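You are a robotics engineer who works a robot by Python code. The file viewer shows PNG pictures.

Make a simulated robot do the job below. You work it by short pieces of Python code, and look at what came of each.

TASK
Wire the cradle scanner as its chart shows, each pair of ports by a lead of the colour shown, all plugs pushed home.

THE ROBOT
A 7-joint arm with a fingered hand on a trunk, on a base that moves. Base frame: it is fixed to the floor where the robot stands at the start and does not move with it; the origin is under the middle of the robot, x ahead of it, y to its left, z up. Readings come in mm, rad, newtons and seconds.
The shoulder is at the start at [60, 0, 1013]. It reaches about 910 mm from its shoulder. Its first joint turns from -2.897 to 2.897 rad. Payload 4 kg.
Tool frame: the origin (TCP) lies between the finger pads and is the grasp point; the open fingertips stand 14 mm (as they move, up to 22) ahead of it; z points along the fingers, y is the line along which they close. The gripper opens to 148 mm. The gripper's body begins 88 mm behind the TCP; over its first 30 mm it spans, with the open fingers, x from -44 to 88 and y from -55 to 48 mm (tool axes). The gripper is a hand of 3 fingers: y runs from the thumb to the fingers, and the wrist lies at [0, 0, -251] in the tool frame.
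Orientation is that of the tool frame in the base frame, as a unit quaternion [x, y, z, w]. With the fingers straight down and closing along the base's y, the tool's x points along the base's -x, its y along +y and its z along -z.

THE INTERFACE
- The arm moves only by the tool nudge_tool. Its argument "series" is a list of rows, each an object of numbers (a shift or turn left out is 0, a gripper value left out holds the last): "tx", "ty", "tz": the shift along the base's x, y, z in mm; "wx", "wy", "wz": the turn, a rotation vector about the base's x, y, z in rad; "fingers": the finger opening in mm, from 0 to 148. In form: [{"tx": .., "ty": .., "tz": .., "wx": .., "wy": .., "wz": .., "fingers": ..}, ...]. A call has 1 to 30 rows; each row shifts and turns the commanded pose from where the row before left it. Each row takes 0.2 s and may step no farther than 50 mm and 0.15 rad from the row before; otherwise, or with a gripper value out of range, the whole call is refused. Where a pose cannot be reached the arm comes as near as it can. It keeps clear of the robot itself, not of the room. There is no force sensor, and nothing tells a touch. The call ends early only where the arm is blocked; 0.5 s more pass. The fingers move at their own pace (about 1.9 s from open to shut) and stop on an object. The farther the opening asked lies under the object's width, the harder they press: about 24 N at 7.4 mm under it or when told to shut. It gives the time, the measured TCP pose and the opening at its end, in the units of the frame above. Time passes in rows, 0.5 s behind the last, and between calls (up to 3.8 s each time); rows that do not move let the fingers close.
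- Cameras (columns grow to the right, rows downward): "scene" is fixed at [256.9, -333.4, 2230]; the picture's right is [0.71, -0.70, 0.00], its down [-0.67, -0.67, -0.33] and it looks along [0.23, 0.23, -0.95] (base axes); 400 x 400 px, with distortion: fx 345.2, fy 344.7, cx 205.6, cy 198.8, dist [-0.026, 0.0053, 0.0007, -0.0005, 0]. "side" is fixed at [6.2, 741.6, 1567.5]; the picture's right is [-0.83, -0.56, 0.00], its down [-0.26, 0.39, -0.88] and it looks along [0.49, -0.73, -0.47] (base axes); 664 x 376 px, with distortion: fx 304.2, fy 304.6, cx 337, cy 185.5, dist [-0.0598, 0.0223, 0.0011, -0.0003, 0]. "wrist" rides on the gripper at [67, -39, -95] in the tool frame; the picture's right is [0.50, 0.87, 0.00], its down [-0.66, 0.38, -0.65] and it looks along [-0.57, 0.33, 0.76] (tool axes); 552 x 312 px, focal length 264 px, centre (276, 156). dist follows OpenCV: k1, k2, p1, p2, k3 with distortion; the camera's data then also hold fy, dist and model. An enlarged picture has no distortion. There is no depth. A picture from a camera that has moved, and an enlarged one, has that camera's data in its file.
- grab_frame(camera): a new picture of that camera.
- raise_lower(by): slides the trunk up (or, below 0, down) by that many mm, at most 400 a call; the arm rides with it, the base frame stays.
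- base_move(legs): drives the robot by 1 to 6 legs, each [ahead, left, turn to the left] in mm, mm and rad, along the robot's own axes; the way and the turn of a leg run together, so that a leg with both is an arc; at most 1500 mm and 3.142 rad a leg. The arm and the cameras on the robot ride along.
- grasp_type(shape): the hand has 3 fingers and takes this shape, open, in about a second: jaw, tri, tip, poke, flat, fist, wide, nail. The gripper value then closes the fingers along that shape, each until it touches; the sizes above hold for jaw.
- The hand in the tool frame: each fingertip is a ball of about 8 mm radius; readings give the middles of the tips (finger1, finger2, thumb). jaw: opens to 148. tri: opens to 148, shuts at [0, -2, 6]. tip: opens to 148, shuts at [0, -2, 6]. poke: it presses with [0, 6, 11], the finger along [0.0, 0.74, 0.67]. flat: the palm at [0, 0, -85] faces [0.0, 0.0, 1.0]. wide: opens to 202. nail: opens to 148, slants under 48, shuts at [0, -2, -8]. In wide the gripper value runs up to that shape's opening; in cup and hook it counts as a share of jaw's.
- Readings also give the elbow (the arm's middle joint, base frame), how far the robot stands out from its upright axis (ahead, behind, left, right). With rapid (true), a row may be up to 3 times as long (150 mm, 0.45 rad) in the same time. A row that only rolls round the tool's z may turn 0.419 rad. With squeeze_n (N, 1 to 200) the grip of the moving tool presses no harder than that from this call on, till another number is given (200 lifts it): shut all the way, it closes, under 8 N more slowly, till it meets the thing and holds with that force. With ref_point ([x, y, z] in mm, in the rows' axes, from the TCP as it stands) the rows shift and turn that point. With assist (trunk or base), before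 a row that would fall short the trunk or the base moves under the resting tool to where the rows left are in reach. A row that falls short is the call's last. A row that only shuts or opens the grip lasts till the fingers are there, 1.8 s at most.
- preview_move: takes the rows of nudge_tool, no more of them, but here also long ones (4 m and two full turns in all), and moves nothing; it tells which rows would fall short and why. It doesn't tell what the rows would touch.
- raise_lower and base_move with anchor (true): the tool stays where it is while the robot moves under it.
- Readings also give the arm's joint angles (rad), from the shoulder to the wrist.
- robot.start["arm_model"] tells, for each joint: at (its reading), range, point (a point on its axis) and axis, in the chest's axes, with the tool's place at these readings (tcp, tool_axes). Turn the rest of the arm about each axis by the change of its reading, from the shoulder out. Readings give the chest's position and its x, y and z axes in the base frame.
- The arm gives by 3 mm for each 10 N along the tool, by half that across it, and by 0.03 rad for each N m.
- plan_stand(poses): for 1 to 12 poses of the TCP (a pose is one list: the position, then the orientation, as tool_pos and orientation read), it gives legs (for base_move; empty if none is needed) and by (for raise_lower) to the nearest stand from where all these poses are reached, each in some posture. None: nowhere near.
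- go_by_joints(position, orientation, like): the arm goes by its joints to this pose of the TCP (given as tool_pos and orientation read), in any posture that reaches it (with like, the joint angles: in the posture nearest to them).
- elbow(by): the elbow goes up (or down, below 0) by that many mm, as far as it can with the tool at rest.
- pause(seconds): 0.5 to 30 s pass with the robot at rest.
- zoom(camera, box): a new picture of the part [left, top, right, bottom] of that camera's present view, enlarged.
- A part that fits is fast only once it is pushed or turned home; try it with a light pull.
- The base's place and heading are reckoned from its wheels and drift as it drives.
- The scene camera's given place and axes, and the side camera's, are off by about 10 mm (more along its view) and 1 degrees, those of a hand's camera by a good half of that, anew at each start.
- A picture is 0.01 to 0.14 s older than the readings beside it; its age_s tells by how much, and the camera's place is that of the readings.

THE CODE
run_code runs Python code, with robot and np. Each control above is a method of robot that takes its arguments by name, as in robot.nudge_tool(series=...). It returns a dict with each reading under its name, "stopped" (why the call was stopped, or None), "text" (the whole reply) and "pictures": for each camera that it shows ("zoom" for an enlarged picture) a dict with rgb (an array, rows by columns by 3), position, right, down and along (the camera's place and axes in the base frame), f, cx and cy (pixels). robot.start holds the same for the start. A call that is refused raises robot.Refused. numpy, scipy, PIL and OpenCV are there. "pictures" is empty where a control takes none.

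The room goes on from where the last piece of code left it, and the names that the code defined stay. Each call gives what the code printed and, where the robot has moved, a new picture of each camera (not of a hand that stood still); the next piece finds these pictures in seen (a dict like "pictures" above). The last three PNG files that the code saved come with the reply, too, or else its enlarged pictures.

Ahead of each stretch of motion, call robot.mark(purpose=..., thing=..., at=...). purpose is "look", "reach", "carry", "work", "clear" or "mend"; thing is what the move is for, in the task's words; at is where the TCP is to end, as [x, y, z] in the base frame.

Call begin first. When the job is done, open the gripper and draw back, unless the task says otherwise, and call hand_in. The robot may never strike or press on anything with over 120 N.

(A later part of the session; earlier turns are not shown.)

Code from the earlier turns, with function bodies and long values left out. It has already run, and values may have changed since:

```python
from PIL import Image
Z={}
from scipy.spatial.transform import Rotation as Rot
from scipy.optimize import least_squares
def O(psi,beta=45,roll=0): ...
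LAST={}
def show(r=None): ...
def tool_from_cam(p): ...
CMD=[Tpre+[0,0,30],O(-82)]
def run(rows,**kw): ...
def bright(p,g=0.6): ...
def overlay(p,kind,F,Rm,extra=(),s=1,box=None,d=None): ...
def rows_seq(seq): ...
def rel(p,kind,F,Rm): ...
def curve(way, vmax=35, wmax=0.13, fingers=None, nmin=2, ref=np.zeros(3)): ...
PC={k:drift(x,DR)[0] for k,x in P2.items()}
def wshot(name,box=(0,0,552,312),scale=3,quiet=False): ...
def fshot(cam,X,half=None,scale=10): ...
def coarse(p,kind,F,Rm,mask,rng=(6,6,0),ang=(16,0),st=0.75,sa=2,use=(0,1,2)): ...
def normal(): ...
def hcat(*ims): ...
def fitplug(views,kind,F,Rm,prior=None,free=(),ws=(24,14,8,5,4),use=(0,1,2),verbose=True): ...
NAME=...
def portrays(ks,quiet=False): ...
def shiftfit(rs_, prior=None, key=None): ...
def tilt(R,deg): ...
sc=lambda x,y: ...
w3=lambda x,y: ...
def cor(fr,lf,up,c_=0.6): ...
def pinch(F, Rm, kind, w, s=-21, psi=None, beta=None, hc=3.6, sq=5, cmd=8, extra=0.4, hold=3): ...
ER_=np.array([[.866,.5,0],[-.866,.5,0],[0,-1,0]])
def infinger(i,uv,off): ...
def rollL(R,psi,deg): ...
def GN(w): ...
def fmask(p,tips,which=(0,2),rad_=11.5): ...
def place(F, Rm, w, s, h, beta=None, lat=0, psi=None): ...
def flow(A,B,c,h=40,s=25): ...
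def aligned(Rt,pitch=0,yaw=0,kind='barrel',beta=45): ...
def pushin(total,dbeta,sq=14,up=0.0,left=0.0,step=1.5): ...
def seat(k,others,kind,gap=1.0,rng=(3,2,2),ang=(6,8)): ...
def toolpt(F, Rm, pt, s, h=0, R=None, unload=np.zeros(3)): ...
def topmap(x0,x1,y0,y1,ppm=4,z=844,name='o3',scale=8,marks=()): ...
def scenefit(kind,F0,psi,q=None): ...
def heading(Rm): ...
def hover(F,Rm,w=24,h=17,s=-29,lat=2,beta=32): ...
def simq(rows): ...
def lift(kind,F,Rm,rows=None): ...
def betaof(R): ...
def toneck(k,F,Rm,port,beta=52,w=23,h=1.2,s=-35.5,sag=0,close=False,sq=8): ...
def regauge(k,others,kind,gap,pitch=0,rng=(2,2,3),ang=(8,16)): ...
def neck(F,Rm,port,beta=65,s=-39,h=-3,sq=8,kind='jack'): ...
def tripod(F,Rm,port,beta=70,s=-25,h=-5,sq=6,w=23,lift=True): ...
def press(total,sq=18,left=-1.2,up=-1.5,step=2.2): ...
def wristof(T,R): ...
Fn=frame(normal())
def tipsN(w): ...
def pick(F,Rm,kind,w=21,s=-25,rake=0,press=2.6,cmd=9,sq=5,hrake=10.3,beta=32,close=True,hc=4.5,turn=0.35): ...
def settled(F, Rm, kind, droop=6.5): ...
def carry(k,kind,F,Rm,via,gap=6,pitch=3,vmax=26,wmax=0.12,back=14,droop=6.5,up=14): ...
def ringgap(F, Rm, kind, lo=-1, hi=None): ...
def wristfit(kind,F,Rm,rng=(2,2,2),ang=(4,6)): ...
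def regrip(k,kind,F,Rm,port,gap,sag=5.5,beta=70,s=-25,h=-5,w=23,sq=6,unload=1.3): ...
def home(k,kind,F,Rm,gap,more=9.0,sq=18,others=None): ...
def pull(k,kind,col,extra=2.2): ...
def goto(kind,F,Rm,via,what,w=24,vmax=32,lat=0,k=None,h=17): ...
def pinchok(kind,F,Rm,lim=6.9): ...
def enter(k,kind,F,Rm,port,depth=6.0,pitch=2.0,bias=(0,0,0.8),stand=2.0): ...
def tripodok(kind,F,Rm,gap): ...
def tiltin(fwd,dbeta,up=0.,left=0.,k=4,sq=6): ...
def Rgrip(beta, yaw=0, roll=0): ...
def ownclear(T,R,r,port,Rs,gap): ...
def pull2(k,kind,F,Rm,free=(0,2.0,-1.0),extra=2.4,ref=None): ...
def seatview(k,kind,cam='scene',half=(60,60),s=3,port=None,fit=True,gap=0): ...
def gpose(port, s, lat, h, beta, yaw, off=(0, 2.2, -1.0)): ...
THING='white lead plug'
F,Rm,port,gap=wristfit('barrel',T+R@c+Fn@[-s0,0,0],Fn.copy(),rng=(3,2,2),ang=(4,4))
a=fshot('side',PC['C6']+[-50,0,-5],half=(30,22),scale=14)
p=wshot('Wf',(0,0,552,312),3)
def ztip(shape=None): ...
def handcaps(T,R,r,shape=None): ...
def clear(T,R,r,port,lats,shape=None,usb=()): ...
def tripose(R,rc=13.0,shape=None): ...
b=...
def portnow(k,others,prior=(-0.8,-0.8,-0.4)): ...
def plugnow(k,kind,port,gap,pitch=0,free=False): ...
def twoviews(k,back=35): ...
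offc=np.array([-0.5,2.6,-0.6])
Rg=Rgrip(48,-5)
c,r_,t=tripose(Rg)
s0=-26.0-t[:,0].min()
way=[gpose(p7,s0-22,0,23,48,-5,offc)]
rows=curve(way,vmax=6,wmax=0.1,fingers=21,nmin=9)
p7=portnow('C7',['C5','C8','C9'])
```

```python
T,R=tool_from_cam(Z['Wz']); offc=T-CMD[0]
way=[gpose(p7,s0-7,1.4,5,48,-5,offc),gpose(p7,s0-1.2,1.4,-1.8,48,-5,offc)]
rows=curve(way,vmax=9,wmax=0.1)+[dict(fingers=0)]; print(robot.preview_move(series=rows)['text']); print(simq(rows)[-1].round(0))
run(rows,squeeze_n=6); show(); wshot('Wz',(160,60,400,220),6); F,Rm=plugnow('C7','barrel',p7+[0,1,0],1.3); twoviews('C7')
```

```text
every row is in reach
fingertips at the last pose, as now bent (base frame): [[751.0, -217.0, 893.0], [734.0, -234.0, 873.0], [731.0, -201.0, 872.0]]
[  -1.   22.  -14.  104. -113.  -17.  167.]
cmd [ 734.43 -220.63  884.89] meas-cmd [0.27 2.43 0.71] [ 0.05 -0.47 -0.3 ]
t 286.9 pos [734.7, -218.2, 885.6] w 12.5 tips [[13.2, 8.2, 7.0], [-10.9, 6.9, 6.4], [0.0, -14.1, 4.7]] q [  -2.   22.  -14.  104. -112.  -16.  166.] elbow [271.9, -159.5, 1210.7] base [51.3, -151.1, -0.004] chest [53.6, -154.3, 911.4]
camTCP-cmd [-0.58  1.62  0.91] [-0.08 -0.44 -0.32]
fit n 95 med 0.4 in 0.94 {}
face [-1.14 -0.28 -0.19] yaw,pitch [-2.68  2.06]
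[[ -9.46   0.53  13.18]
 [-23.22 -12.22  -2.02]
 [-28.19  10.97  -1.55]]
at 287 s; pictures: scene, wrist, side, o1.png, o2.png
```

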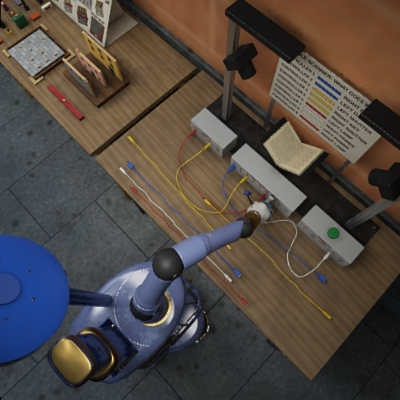

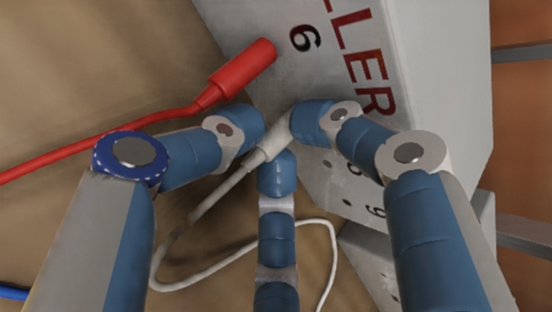

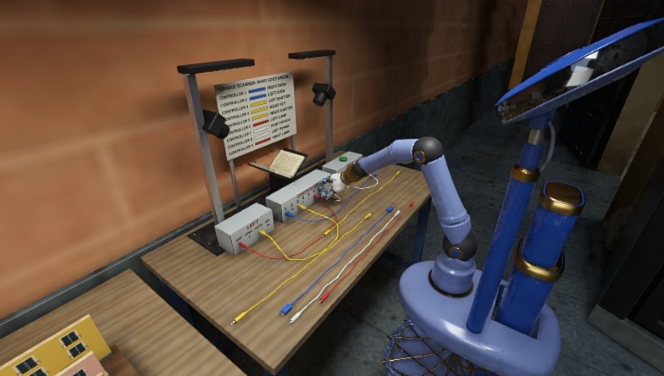

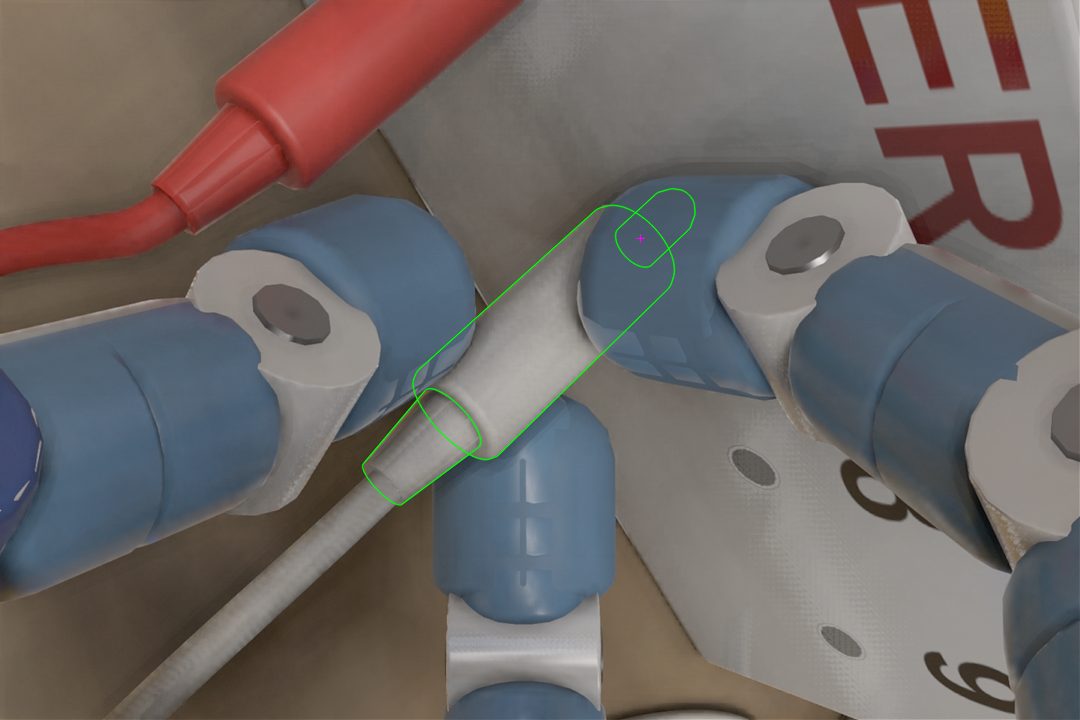

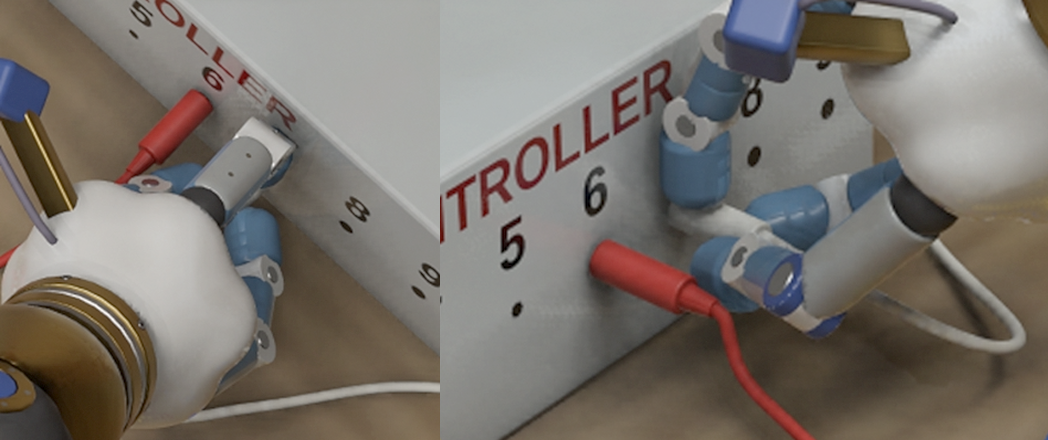

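```python
def jpress(total,dbeta=0,up=-1.5,left=0.,sq=18,step=1.9):
    tp=np.array(LAST['fingertips']); G=tp[1:].mean(0); P0=CMD[0]+CMD[1]@G; R0=CMD[1].copy(); k=int(np.ceil(total/step)); seq=[]
    for i in range(0,k+1):
        f=(i+0.25)/(k+0.25); g=min(1,(i+1)/3); R_=tilt(R0,dbeta*g); seq.append((P0+Fn@np.array([total*f,left*g,up*f])-R_@G,R_,None))
    rows=rows_seq(seq); t=robot.preview_move(series=rows)['text']
    if 'every row' not in t: print(t); raise RuntimeError('reach')
    run(rows,squeeze_n=sq); show()
jpress(7.7,dbeta=8,up=-1.2,left=-1.2,sq=16)
wshot('Wz',(160,60,400,220),6); p7=portnow('C7',['C8','C9']); F,Rm=plugnow('C7','barrel',p7,0.3); twoviews('C7')
```

```text
cmd [ 740.91 -221.93  883.65] meas-cmd [-3.41  4.43  2.35] [-0.08 -0.31 -0.01]
t 288.4 pos [737.5, -217.5, 886.0] w 12.6 tips [[9.3, 4.8, 4.0], [-11.6, 6.1, 5.1], [0.1, -12.2, 4.9]] q [  8.  21.  -3. 110. -61. -14. 112.] elbow [269.2, -178.8, 1211.5] base [51.1, -151.0, -0.004] chest [52.1, -154.6, 911.5]
camTCP-cmd [-3.03  2.96  2.1 ] [-0.08 -0.33 -0.03]
   C8 q 1.0 grow 0.04 on z [-1.4   0.32  0.  ] 
   C9 q 1.0 grow 0.05 on z [-1.28  0.32  0.  ] 
shift [-1.02 -0.14 -0.37]
fit n 80 med 0.48 in 0.9 {}
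face [ 0.76 -0.63 -0.58] yaw,pitch [-1.5  -1.42]
[[-15.54   0.88  12.56]
 [-22.56 -11.81  -2.59]
 [-24.62   9.81  -2.01]]
at 288 s; pictures: scene, wrist, side, o1.png, o2.png
```

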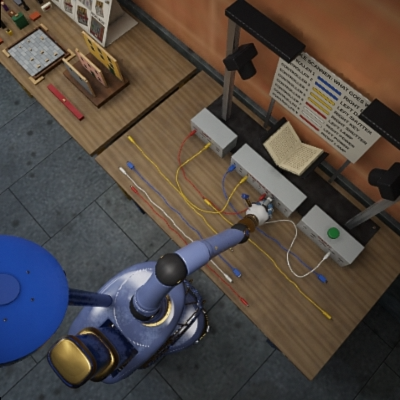

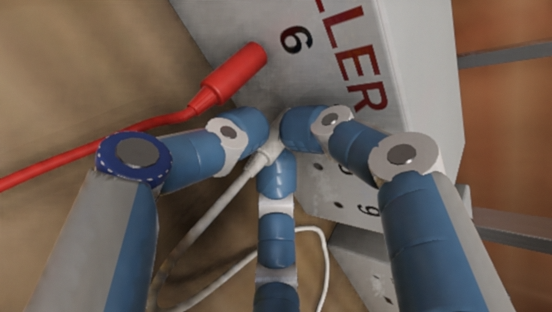

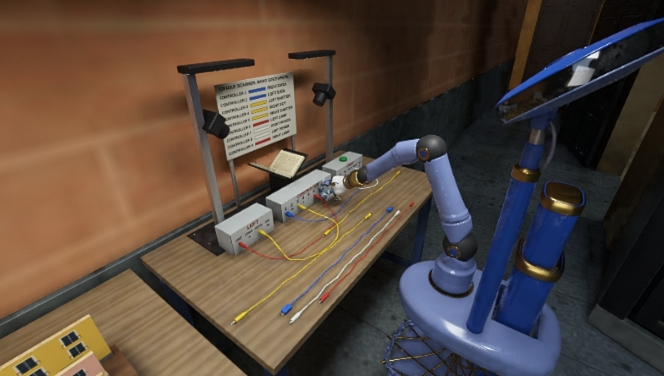

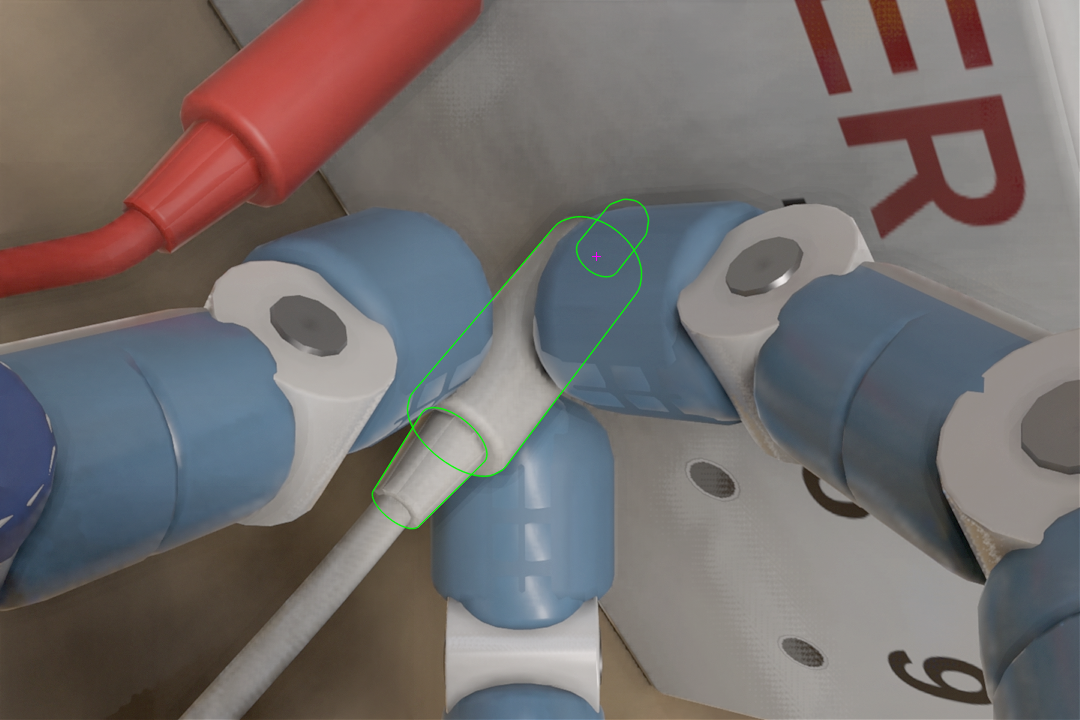

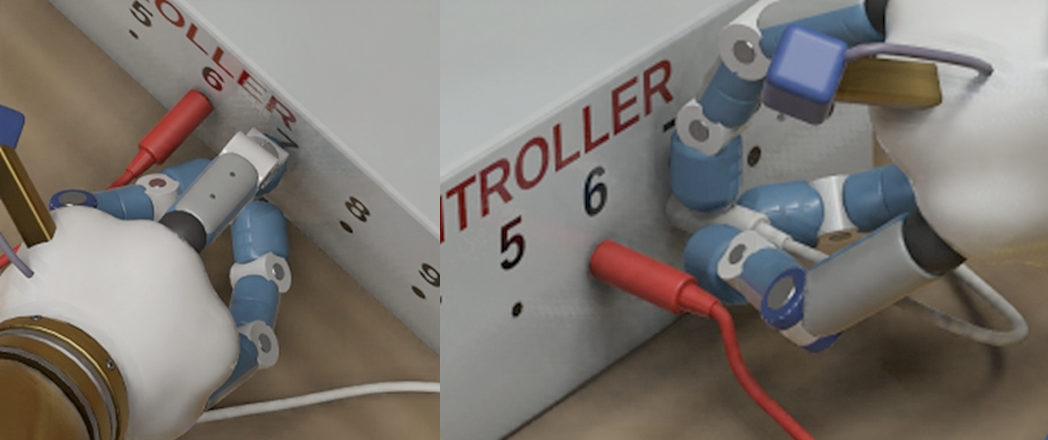

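```python
F,Rm=pull2('C7','barrel',F,Rm,free=(0,2.6,0.6),extra=2.8)
p7=portnow('C7',['C8','C9']); F,Rm=plugnow('C7','barrel',p7,0.0)
```

```text
cmd [ 734.85 -220.79  885.27] meas-cmd [ 0.95  2.89 -0.07] [-0.08 -0.31 -0.01]
t 289.2 pos [735.8, -217.9, 885.2] w 12.1 tips [[9.7, 4.4, 5.3], [-11.1, 5.5, 5.6], [0.1, -12.2, 4.9]] q [  7.  21.  -3. 111. -61. -15. 112.] elbow [267.4, -177.9, 1212.5] base [51.4, -151.1, -0.004] chest [53.8, -154.4, 910.1]
camTCP-cmd [0.14 1.53 1.25] [-0.12 -0.36 -0.06]
   C8 q 1.0 grow 0.06 on z [-2.9  -1.06  0.  ] 
   C9 q 1.0 grow 0.04 on z [-2.73 -1.4   0.  ] 
shift [-3.   -0.94  0.15]
fit n 74 med 0.5 in 0.95 {}
face [ 0.58 -0.43 -0.54] yaw,pitch [-1.71 -1.48]
[[-15.2    1.77  12.16]
 [-22.87 -10.81  -2.57]
 [-25.4    9.98  -1.85]]
at 289 s; pictures: scene, wrist, side, o2.png, o1.png
```

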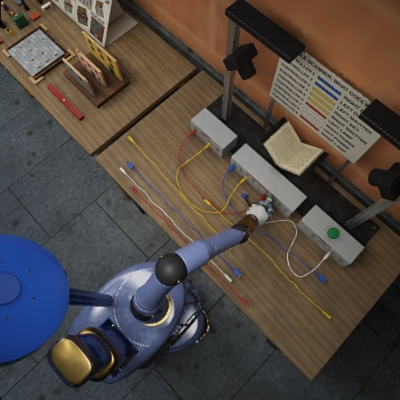

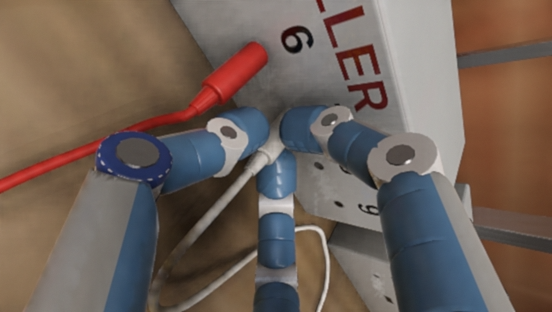

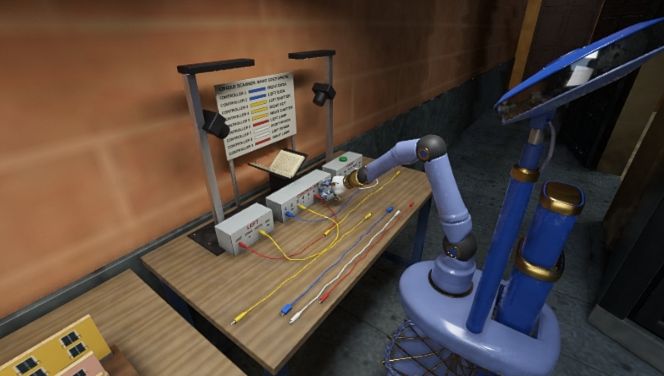

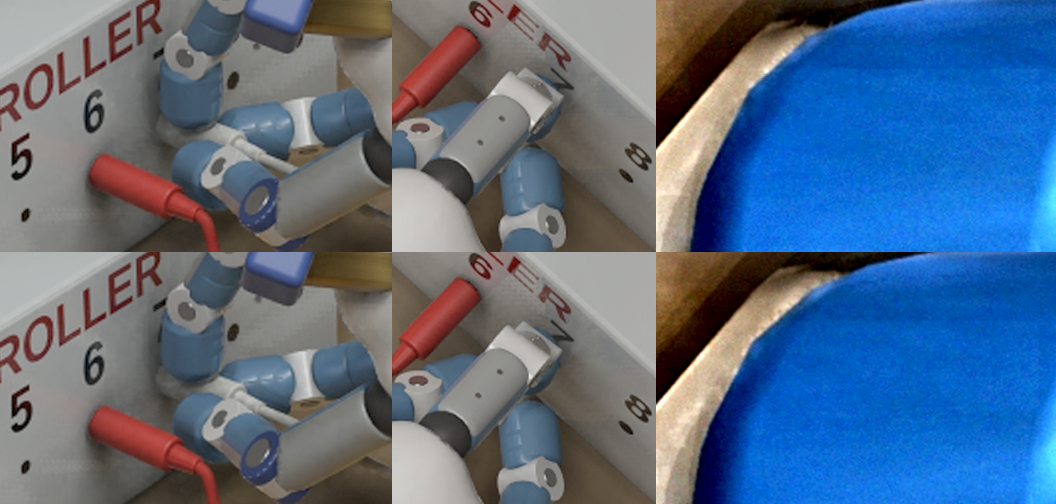

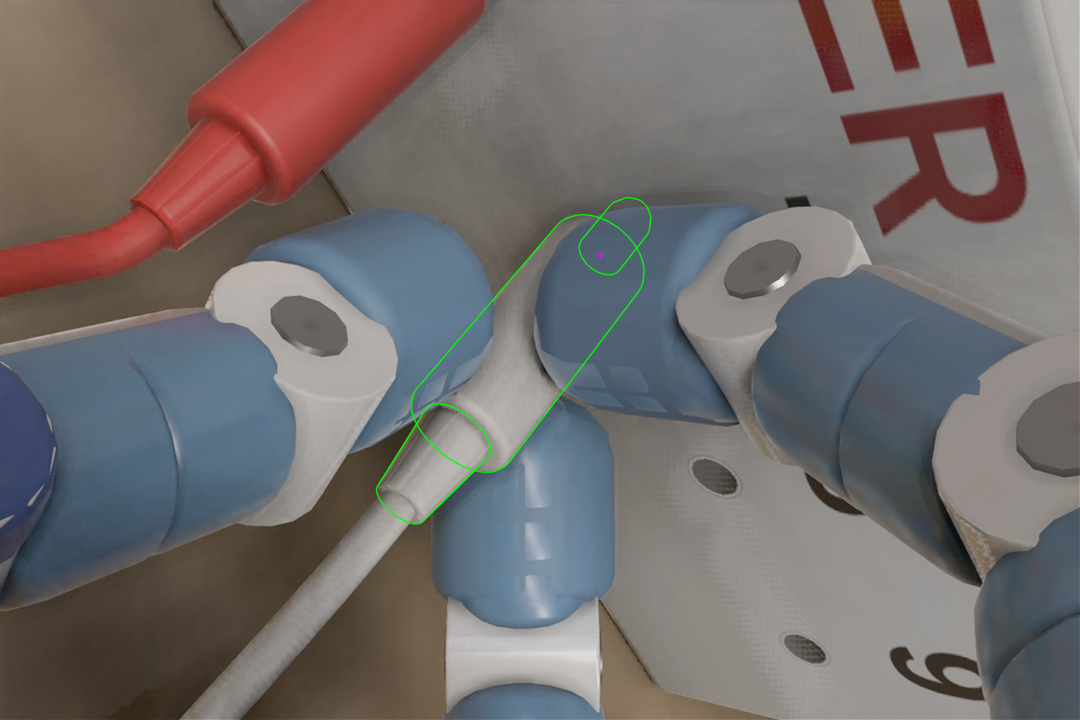

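```python
def walk(rows,r,port,lats,offc,**kw):
    T_,R_=CMD[0].copy(),CMD[1].copy()
    for w in rows:
        T_=T_+[w.get('tx',0),w.get('ty',0),w.get('tz',0)]; R_=Rot.from_rotvec([w.get('wx',0),w.get('wy',0),w.get('wz',0)]).as_matrix()@R_
        print(clear(T_+offc,R_,r,port,lats,**kw))
offc=np.array([0.0,2.4,0.2]); p7=PC['C7']+[-1.8,-1.0,-0.3]; p6=PC['C6']+[-1.8,-1.0,-0.3]
for b,y in((50,0),(50,7),(52,7),(52,10),(55,10)):
    Rg=Rgrip(b,y,0); c,r_,t=tripose(Rg); s0=-26.5-t[:,0].min()
    print(b,y,'s',(t[:,0]+s0).round(0),'h',t[:,2].round(1),'open',clear(p6+normal()*(s0-1.5)-Rg@c,Rg,18.5,p6,[-36]),'home',clear(p6+normal()*s0-Rg@c,Rg,r_,p6,[-36]))
Rg=Rgrip(52,8,0); c,r_,t=tripose(Rg); s0=-26.5-t[:,0].min()
way=[gpose(p7,-31,0,10,57,-4,offc),gpose(p7,-40,9,25,59,0,offc),gpose(p6,-42,-8,26,58,5,offc),gpose(p6,s0-15,0,18,53,8,offc)]
rows=curve(way,vmax=12,wmax=0.07); walk(rows,18.5,p6,[0,-36],offc); print(simq(rows).round(0))
```

```text
50 0 s [-13. -26. -26.] h [13.  -3.6 -3.6] open {-36: (-1.6, -5.7), 'table': 26.5, 'panel': 3.1} home {-36: (-0.1, -2.7), 'table': 28.0, 'panel': 4.2}
50 7 s [-11. -26. -23.] h [12.9 -3.8 -3.8] open {-36: (1.1, -2.9), 'table': 26.3, 'panel': 1.7} home {-36: (2.6, -0.1), 'table': 27.9, 'panel': 2.7}
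52 7 s [-12. -26. -23.] h [12.9 -4.1 -4.1] open {-36: (1.3, -3.7), 'table': 25.9, 'panel': 2.5} home {-36: (2.7, -0.8), 'table': 27.5, 'panel': 3.5}
52 10 s [-11. -26. -22.] h [12.8 -4.2 -4.2] open {-36: (2.4, -2.2), 'table': 25.8, 'panel': 1.9} home {-36: (3.9, 0.6), 'table': 27.4, 'panel': 2.9}
55 10 s [-12. -26. -22.] h [12.8 -4.7 -4.7] open {-36: (2.7, -3.3), 'table': 25.2, 'panel': 3.1} home {-36: (4.2, -0.5), 'table': 26.9, 'panel': 4.0}
{0: (1.3, -3.5), -36: (1.7, 8.1), 'table': 29.7, 'panel': 6.8}
{0: (6.0, 2.2), -36: (4.5, 7.2), 'table': 38.3, 'panel': 14.4}
{0: (10.1, 8.6), -36: (8.5, 8.9), 'table': 48.1, 'panel': 20.4}
{0: (8.8, 8.5), -36: (8.8, 8.6), 'table': 50.1, 'panel': 22.5}
{0: (10.5, 10.5), -36: (13.1, 11.0), 'table': 50.5, 'panel': 23.3}
{0: (10.1, 10.6), -36: (13.6, 11.1), 'table': 47.1, 'panel': 19.5}
{0: (8.3, 9.3), -36: (11.7, 9.4), 'table': 43.7, 'panel': 16.2}
[[  8.  20.  -3. 112. -61. -15. 112.]
 [  6.  18.  -5. 114. -56. -15. 109.]
 [ -1.  16. -10. 115. -44. -14. 101.]
 [-10.  16. -17. 116. -32. -12.  93.]
 [-21.  16. -27. 116. -19.  -9.  86.]
 [-23.  17. -27. 113. -17.  -3.  86.]
 [-23.  18. -27. 111. -17.  -0.  87.]]
at 289 s; pictures: none, as the robot has not moved
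```

```python
robot.mark(purpose='clear',thing=THING,at=way[1][0].tolist()); run([dict(fingers=21)])
THING='red lead plug'; robot.mark(purpose='mend',thing=THING+': press it home again in '+NAME['C6'],at=(p6+[-24,0,4]).tolist())
run(rows); show(); wshot('Wz',(160,60,400,220),6); p6=portnow('C6',['C5','C4','C8','C9']); F,Rm=plugnow('C6','barrel',p6,1.5)
Image.fromarray(hcat(seatview('C7','barrel'),seatview('C7','barrel','side',half=(60,45),s=4,fit=False))).save('o2.png')
```

```text
cmd [ 734.85 -220.79  885.27] meas-cmd [-0.25  3.39 -0.77] [-0.1  -0.17 -0.05]
cmd [ 720.86 -185.24  902.77] meas-cmd [-1.26  1.94 -0.97] [ 0.06 -0.15  0.1 ]
t 292.6 pos [719.6, -183.3, 901.8] w 20.9 tips [[15.3, 9.3, 6.7], [-16.2, 9.0, 6.1], [-0.1, -18.4, 5.9]] q [-24.  19. -28. 111. -15.  -1.  86.] elbow [247.3, -117.7, 1219.8] base [51.2, -151.1, -0.004] chest [53.7, -154.5, 910.1]
camTCP-cmd [-1.43  1.17 -1.51] [-0.05 -0.19  0.03]
   C5 q 1.0 grow 0.04 on z [-2.93 -0.71  0.  ] 
   C8 q 1.0 grow 0.03 on z [-2.56 -0.66  0.  ] 
   C9 q 1.0 grow 0.04 on z [-2.45 -1.12  0.  ] 
shift [-2.65 -0.79 -0.17]
fit n 89 med 0.5 in 0.99 {}
face [ 0.33 -0.78 -1.49] yaw,pitch [2.3 6.3]
[[-21.58  -2.2   35.61]
 [-43.25 -14.43  16.27]
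 [-37.59  16.84  15.95]]
fit n 76 med 0.01 in 1.0 {}
C7 scene face [ 0.13  0.13 -0.  ] yaw,pitch [-0.49 -0.85]
at 293 s; pictures: scene, wrist, side, o1.png, o2.png
```

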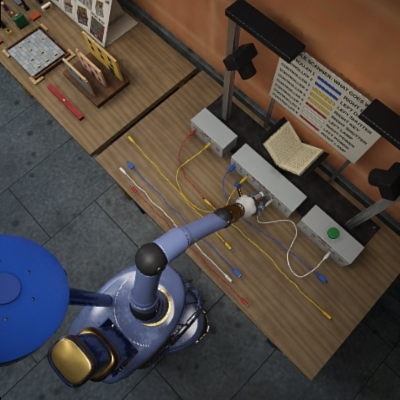

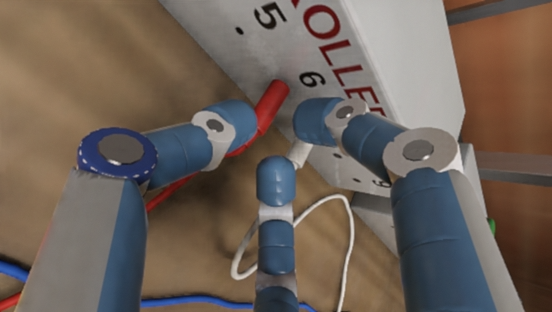

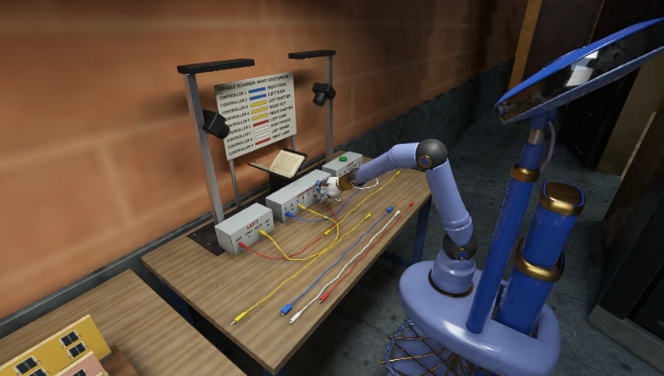

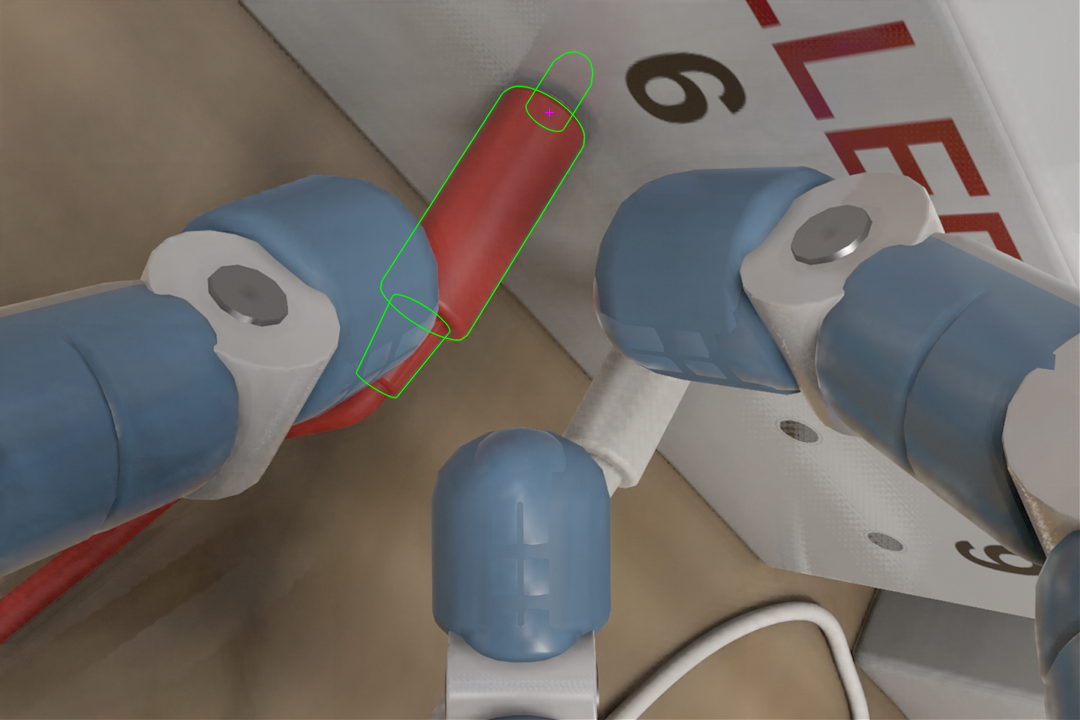

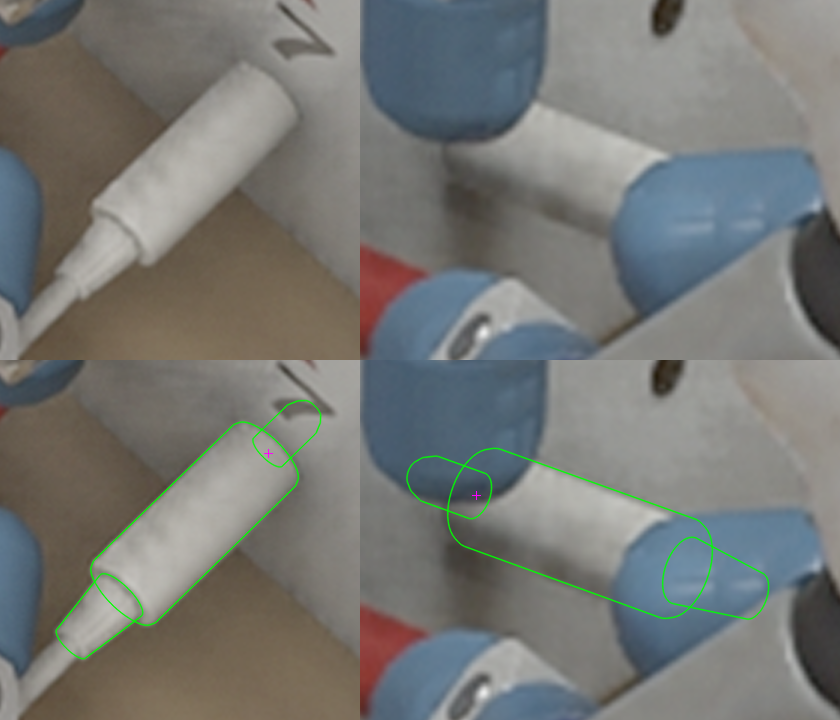

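```python
T,R=tool_from_cam(Z['Wz']); offc=T-CMD[0]
way=[gpose(p6,s0-6,-0.4,4,52,8,offc),gpose(p6,s0-1.3,-0.4,-1.6,53,8,offc)]
rows=curve(way,vmax=9,wmax=0.1)+[dict(fingers=0)]; print(simq(rows)[-1].round(0))
run(rows,squeeze_n=6); show(); wshot('Wz',(160,60,400,220),6); p6=portnow('C6',['C5','C4','C8','C9']); F,Rm=plugnow('C6','barrel',p6,1.3); twoviews('C6')
```

```text
[-21.  22. -25. 109. -15.  -2.  86.]
cmd [ 735.14 -184.42  885.02] meas-cmd [-1.04  2.52  0.58] [-0.02 -0.27  0.07]
t 295.0 pos [734.1, -181.9, 885.6] w 10.2 tips [[12.0, 5.8, 5.1], [-12.3, 6.8, 6.1], [0.2, -11.8, 6.1]] q [-23.  22. -26. 109. -15.  -2.  86.] elbow [267.4, -110.2, 1210.3] base [51.2, -151.0, -0.004] chest [53.5, -154.3, 910.1]
camTCP-cmd [-0.65  3.4   0.77] [-0.17 -0.29 -0.05]
   C5 q 1.0 grow 0.07 on z [-2.46  0.12  0.  ] 
   C8 q 1.0 grow 0.04 on z [-2.21 -0.07  0.  ] 
   C9 q 1.0 grow 0.05 on z [-2.13 -0.66  0.  ] 
shift [-2.4   0.11  0.06]
fit n 89 med 0.14 in 0.94 {}
face [-0.18 -0.42 -0.59] yaw,pitch [-0.32  2.5 ]
[[-13.2    0.65  14.3 ]
 [-27.05 -10.74  -2.16]
 [-23.09  11.29  -1.15]]
at 295 s; pictures: scene, wrist, side, o1.png, o2.png
```

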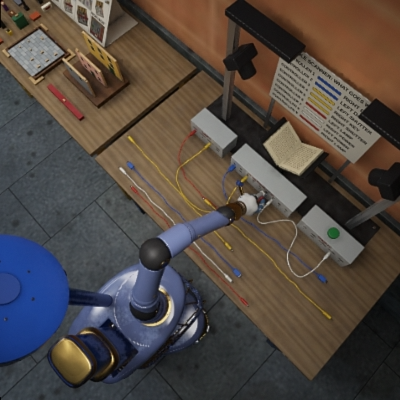

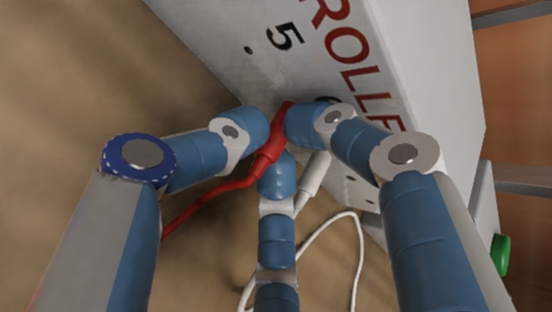

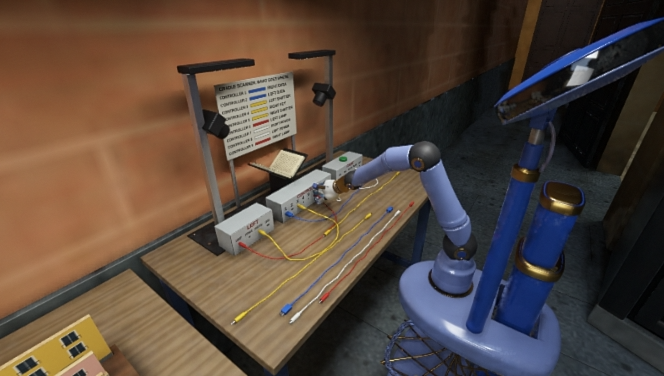

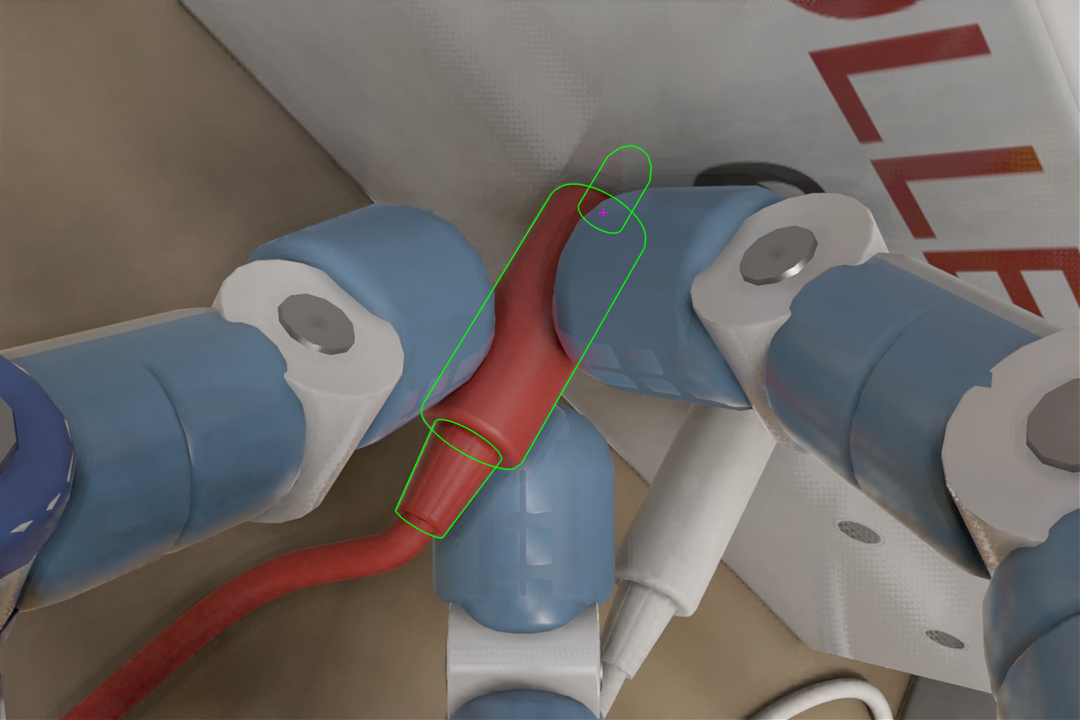

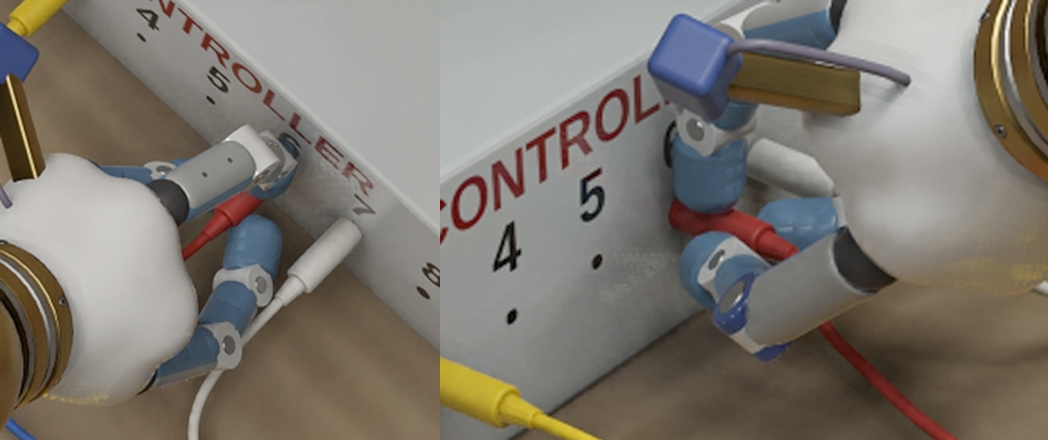

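```python
a0=fshot('side',PC['C6']-normal()*12,half=(9,6),scale=40)
jpress(7.4,dbeta=3,up=-1.0,left=-0.4,sq=16)
wshot('Wz',(160,60,400,220),6); p6=portnow('C6',['C5','C4','C8','C9']); F,Rm=plugnow('C6','barrel',p6,0.0)
a1=fshot('side',PC['C6']-normal()*12,half=(9,6),scale=40)
F,Rm=pull2('C6','barrel',F,Rm,free=(-0.6,2.6,0.3),extra=2.8)
p6=portnow('C6',['C5','C4','C8','C9']); F,Rm=plugnow('C6','barrel',p6,0.0)
a2=fshot('side',PC['C6']-normal()*12,half=(9,6),scale=40)
Image.fromarray(np.vstack([bright(a,0.7)['rgb'][100:380] for a in(a0,a1,a2)])).save('o3.png')
```

```text
cmd [ 742.07 -184.93  883.96] meas-cmd [-3.67  3.63  2.04] [-0.09 -0.57  0.19]
t 296.2 pos [738.4, -181.3, 886.0] w 9.8 tips [[9.8, 4.8, 5.3], [-12.3, 6.8, 6.1], [0.2, -11.0, 4.5]] q [-26.  24. -30. 111. -13.  -8.  86.] elbow [268.3, -100.8, 1207.6] base [51.1, -151.0, -0.004] chest [50.7, -153.6, 910.9]
camTCP-cmd [-4.38  2.77  2.68] [-0.23 -0.44  0.21]
   C5 q 1.0 grow 0.07 on z [-1.26 -0.79  0.  ] 
   C8 q 1.0 grow 0.05 on z [-0.93 -1.38  0.  ] 
   C9 q 1.0 grow 0.03 on z [-0.82 -2.1   0.  ] 
shift [-1.4  -0.67  0.35]
fit n 81 med 0.11 in 0.93 {}
face [ 0.85 -0.29 -0.46] yaw,pitch [ 0.27 -0.22]
[[-14.3    0.34  12.62]
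 [-25.28 -10.94  -3.04]
 [-22.53  10.54  -0.44]]
cmd [ 735.8  -184.29  886.02] meas-cmd [0.4  3.49 0.48] [-0.09 -0.57  0.19]
t 297.2 pos [736.2, -180.8, 886.5] w 9.5 tips [[9.8, 4.8, 5.3], [-12.3, 6.8, 6.1], [0.2, -11.0, 4.5]] q [-27.  23. -31. 112. -12.  -8.  86.] elbow [264.3, -99.4, 1208.2] base [51.4, -151.0, -0.004] chest [53.7, -154.0, 910.8]
camTCP-cmd [-0.39  3.18  1.4 ] [-0.35 -0.47  0.13]
   C5 q 1.0 grow 0.07 on z [-2.5  -0.06  0.  ] 
   C8 q 1.0 grow 0.04 on z [-2.12 -1.09  0.  ] 
   C9 q 1.0 grow 0.03 on z [-2.   -2.12  0.  ] 
shift [-2.85  0.17  0.65]
fit n 79 med 0.04 in 0.92 {}
face [ 0.97 -0.28 -0.46] yaw,pitch [-0.22 -1.09]
[[-15.44   0.41  12.88]
 [-26.1  -10.98  -2.92]
 [-23.54  10.52  -0.33]]
at 297 s; pictures: scene, wrist, side, o2.png, o1.png, o3.png
```

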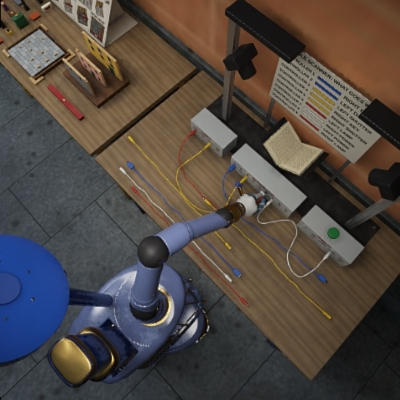

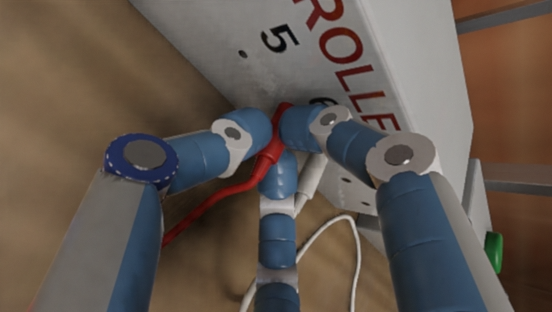

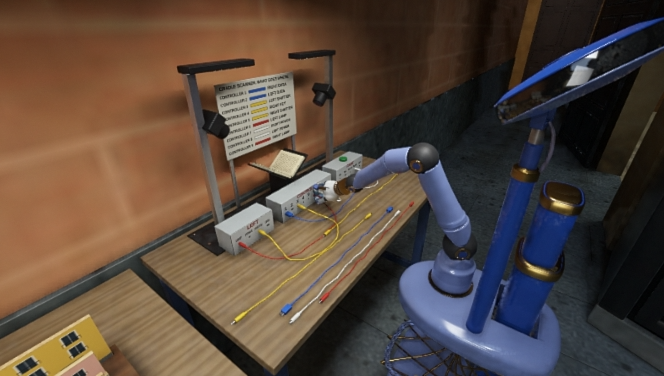

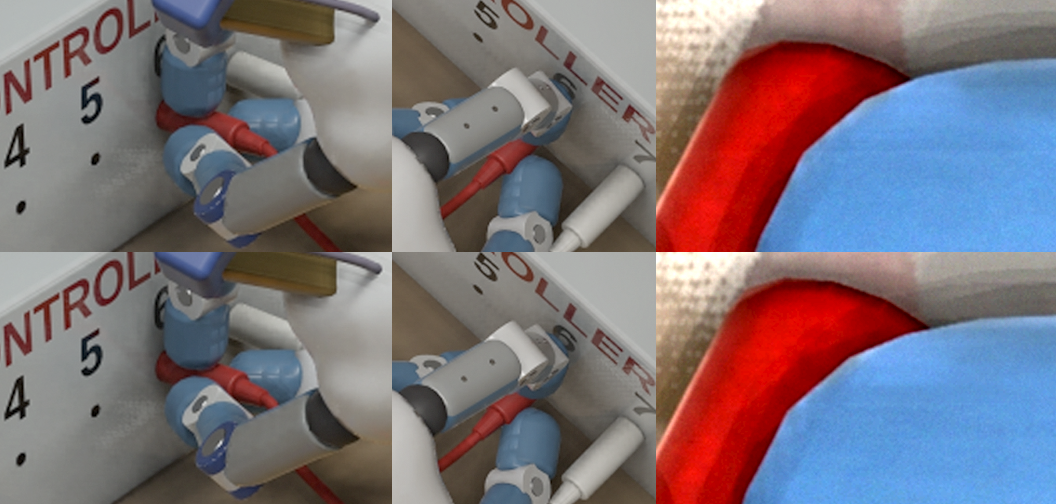

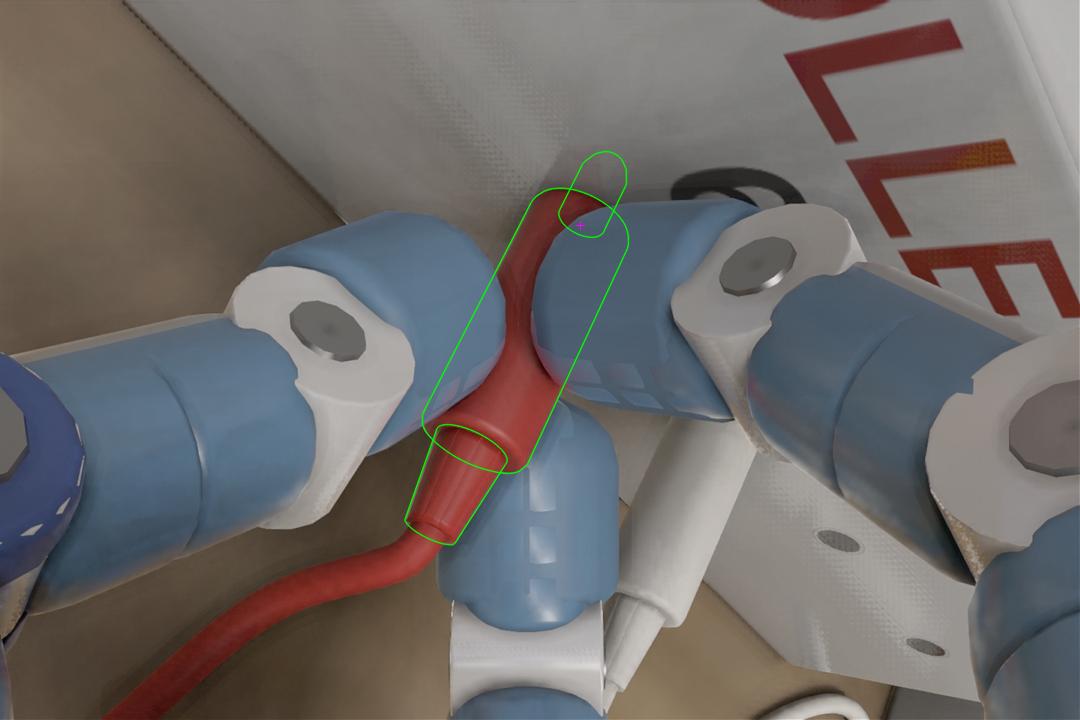

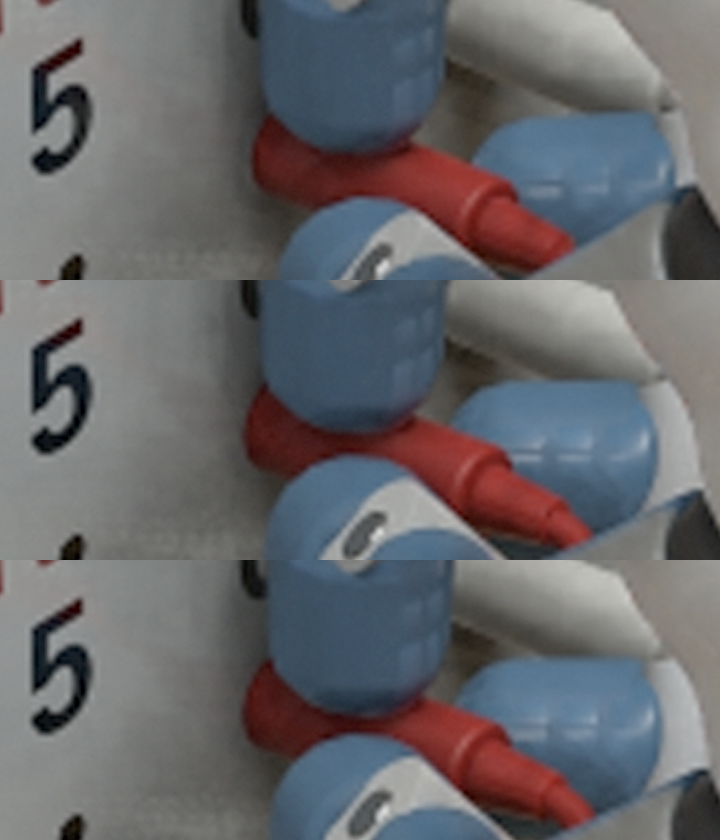

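```python
topmap(520,780,-720,-330,3)
```

```text
at 297 s; pictures: o3.png
```

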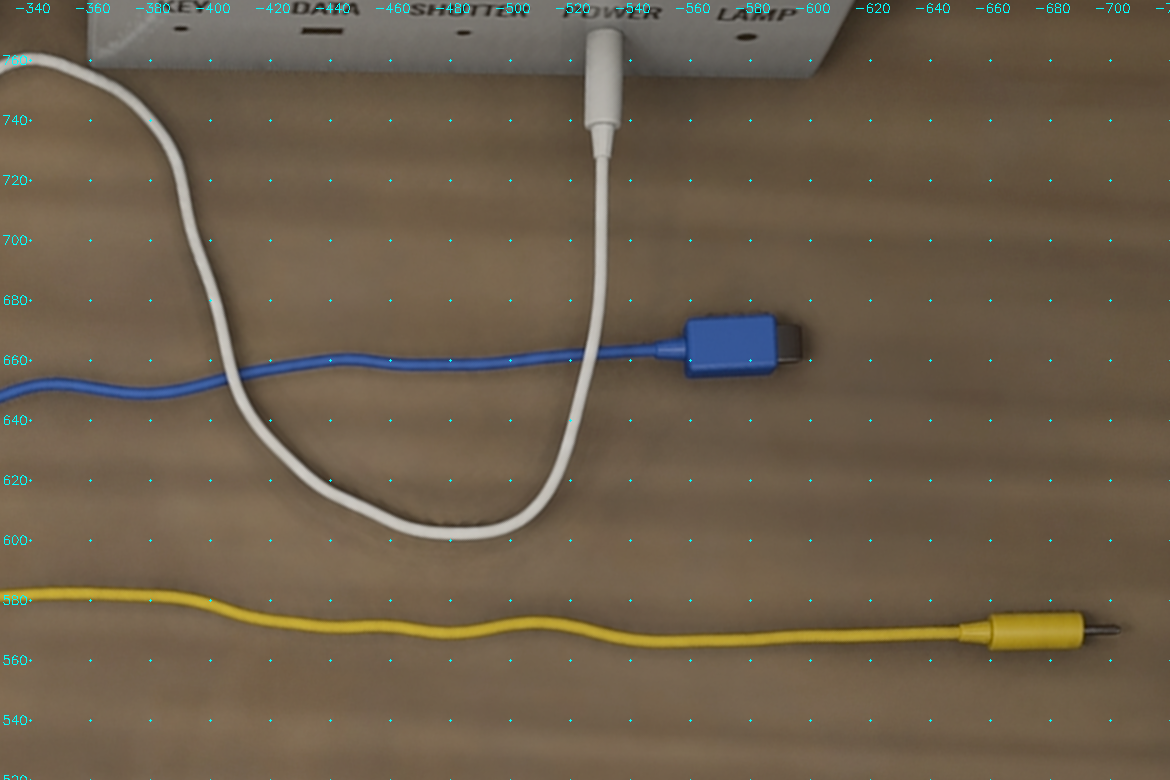

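```python
FB,RB=scenefit('usb',(666,-588),-88)
hS=fshot('scene',np.array([680,-545,855.]),half=(26,26),scale=12); hD=fshot('side',np.array([680,-530,855.]),half=(22,14),scale=20)
Image.fromarray(hcat(overlay(bright(hS,0.7),'usb',FB,RB,s=1),overlay(bright(hD,0.7),'usb',FB,RB,s=1))).save('o2.png')
pw=PC['R_POWER']
def GJ(r): return ER_[1:].mean(0)*r+[0,0,6.]
for psi in(-88,-96,-104,-110):
  for b in(25,30):
    for s in(-20,-23):
        R_=O(psi,b); G=FB+RB[:,0]*s+[0,0,3.2]
        print(psi,b,s,'open',clear(G-R_@GJ(22.7),R_,22.7,pw,[0]),'shut',clear(G-R_@GJ(17.5),R_,17.5,pw,[0])[0])
```

```text
fit n 82 med 0.36 in 0.99 {}
F [ 664.72 -587.85  845.61] psi -87.8
-88 25 -20 open {0: (-1.0, -4.7), 'table': 0.5, 'panel': 26.3} shut (0.6, -5.5)
-88 25 -23 open {0: (-2.0, -6.7), 'table': 0.5, 'panel': 26.4} shut (0.0, -7.3)
-88 30 -20 open {0: (-2.7, -8.9), 'table': 0.5, 'panel': 26.5} shut (-0.4, -9.8)
-88 30 -23 open {0: (-2.8, -10.7), 'table': 0.5, 'panel': 26.5} shut (-0.3, -11.3)
-96 25 -20 open {0: (0.8, 0.6), 'table': 0.5, 'panel': 26.6} shut (0.6, -0.7)
-96 25 -23 open {0: (-1.6, -2.1), 'table': 0.5, 'panel': 26.7} shut (-1.4, -3.3)
-96 30 -20 open {0: (-2.8, -3.2), 'table': 0.5, 'panel': 26.3} shut (-2.5, -4.5)
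-96 30 -23 open {0: (-5.2, -6.1), 'table': 0.5, 'panel': 26.3} shut (-4.3, -7.4)
-104 25 -20 open {0: (6.6, 4.3), 'table': 0.5, 'panel': 27.5} shut (5.2, 3.6)
-104 25 -23 open {0: (3.8, 2.1), 'table': 0.5, 'panel': 27.6} shut (2.5, 1.4)
-104 30 -20 open {0: (3.0, 1.4), 'table': 0.5, 'panel': 26.6} shut (1.7, 0.5)
-104 30 -23 open {0: (0.1, -0.6), 'table': 0.5, 'panel': 26.7} shut (-1.2, -1.5)
-110 25 -20 open {0: (10.5, 1.1), 'table': 0.5, 'panel': 26.7} shut (9.7, 0.7)
-110 25 -23 open {0: (7.9, -0.9), 'table': 0.5, 'panel': 26.9} shut (7.2, -1.3)
-110 30 -20 open {0: (7.1, -1.6), 'table': 0.5, 'panel': 25.7} shut (6.4, -2.2)
-110 30 -23 open {0: (4.5, -3.7), 'table': 0.5, 'panel': 25.9} shut (3.7, -4.1)
at 297 s; pictures: o2.png
```

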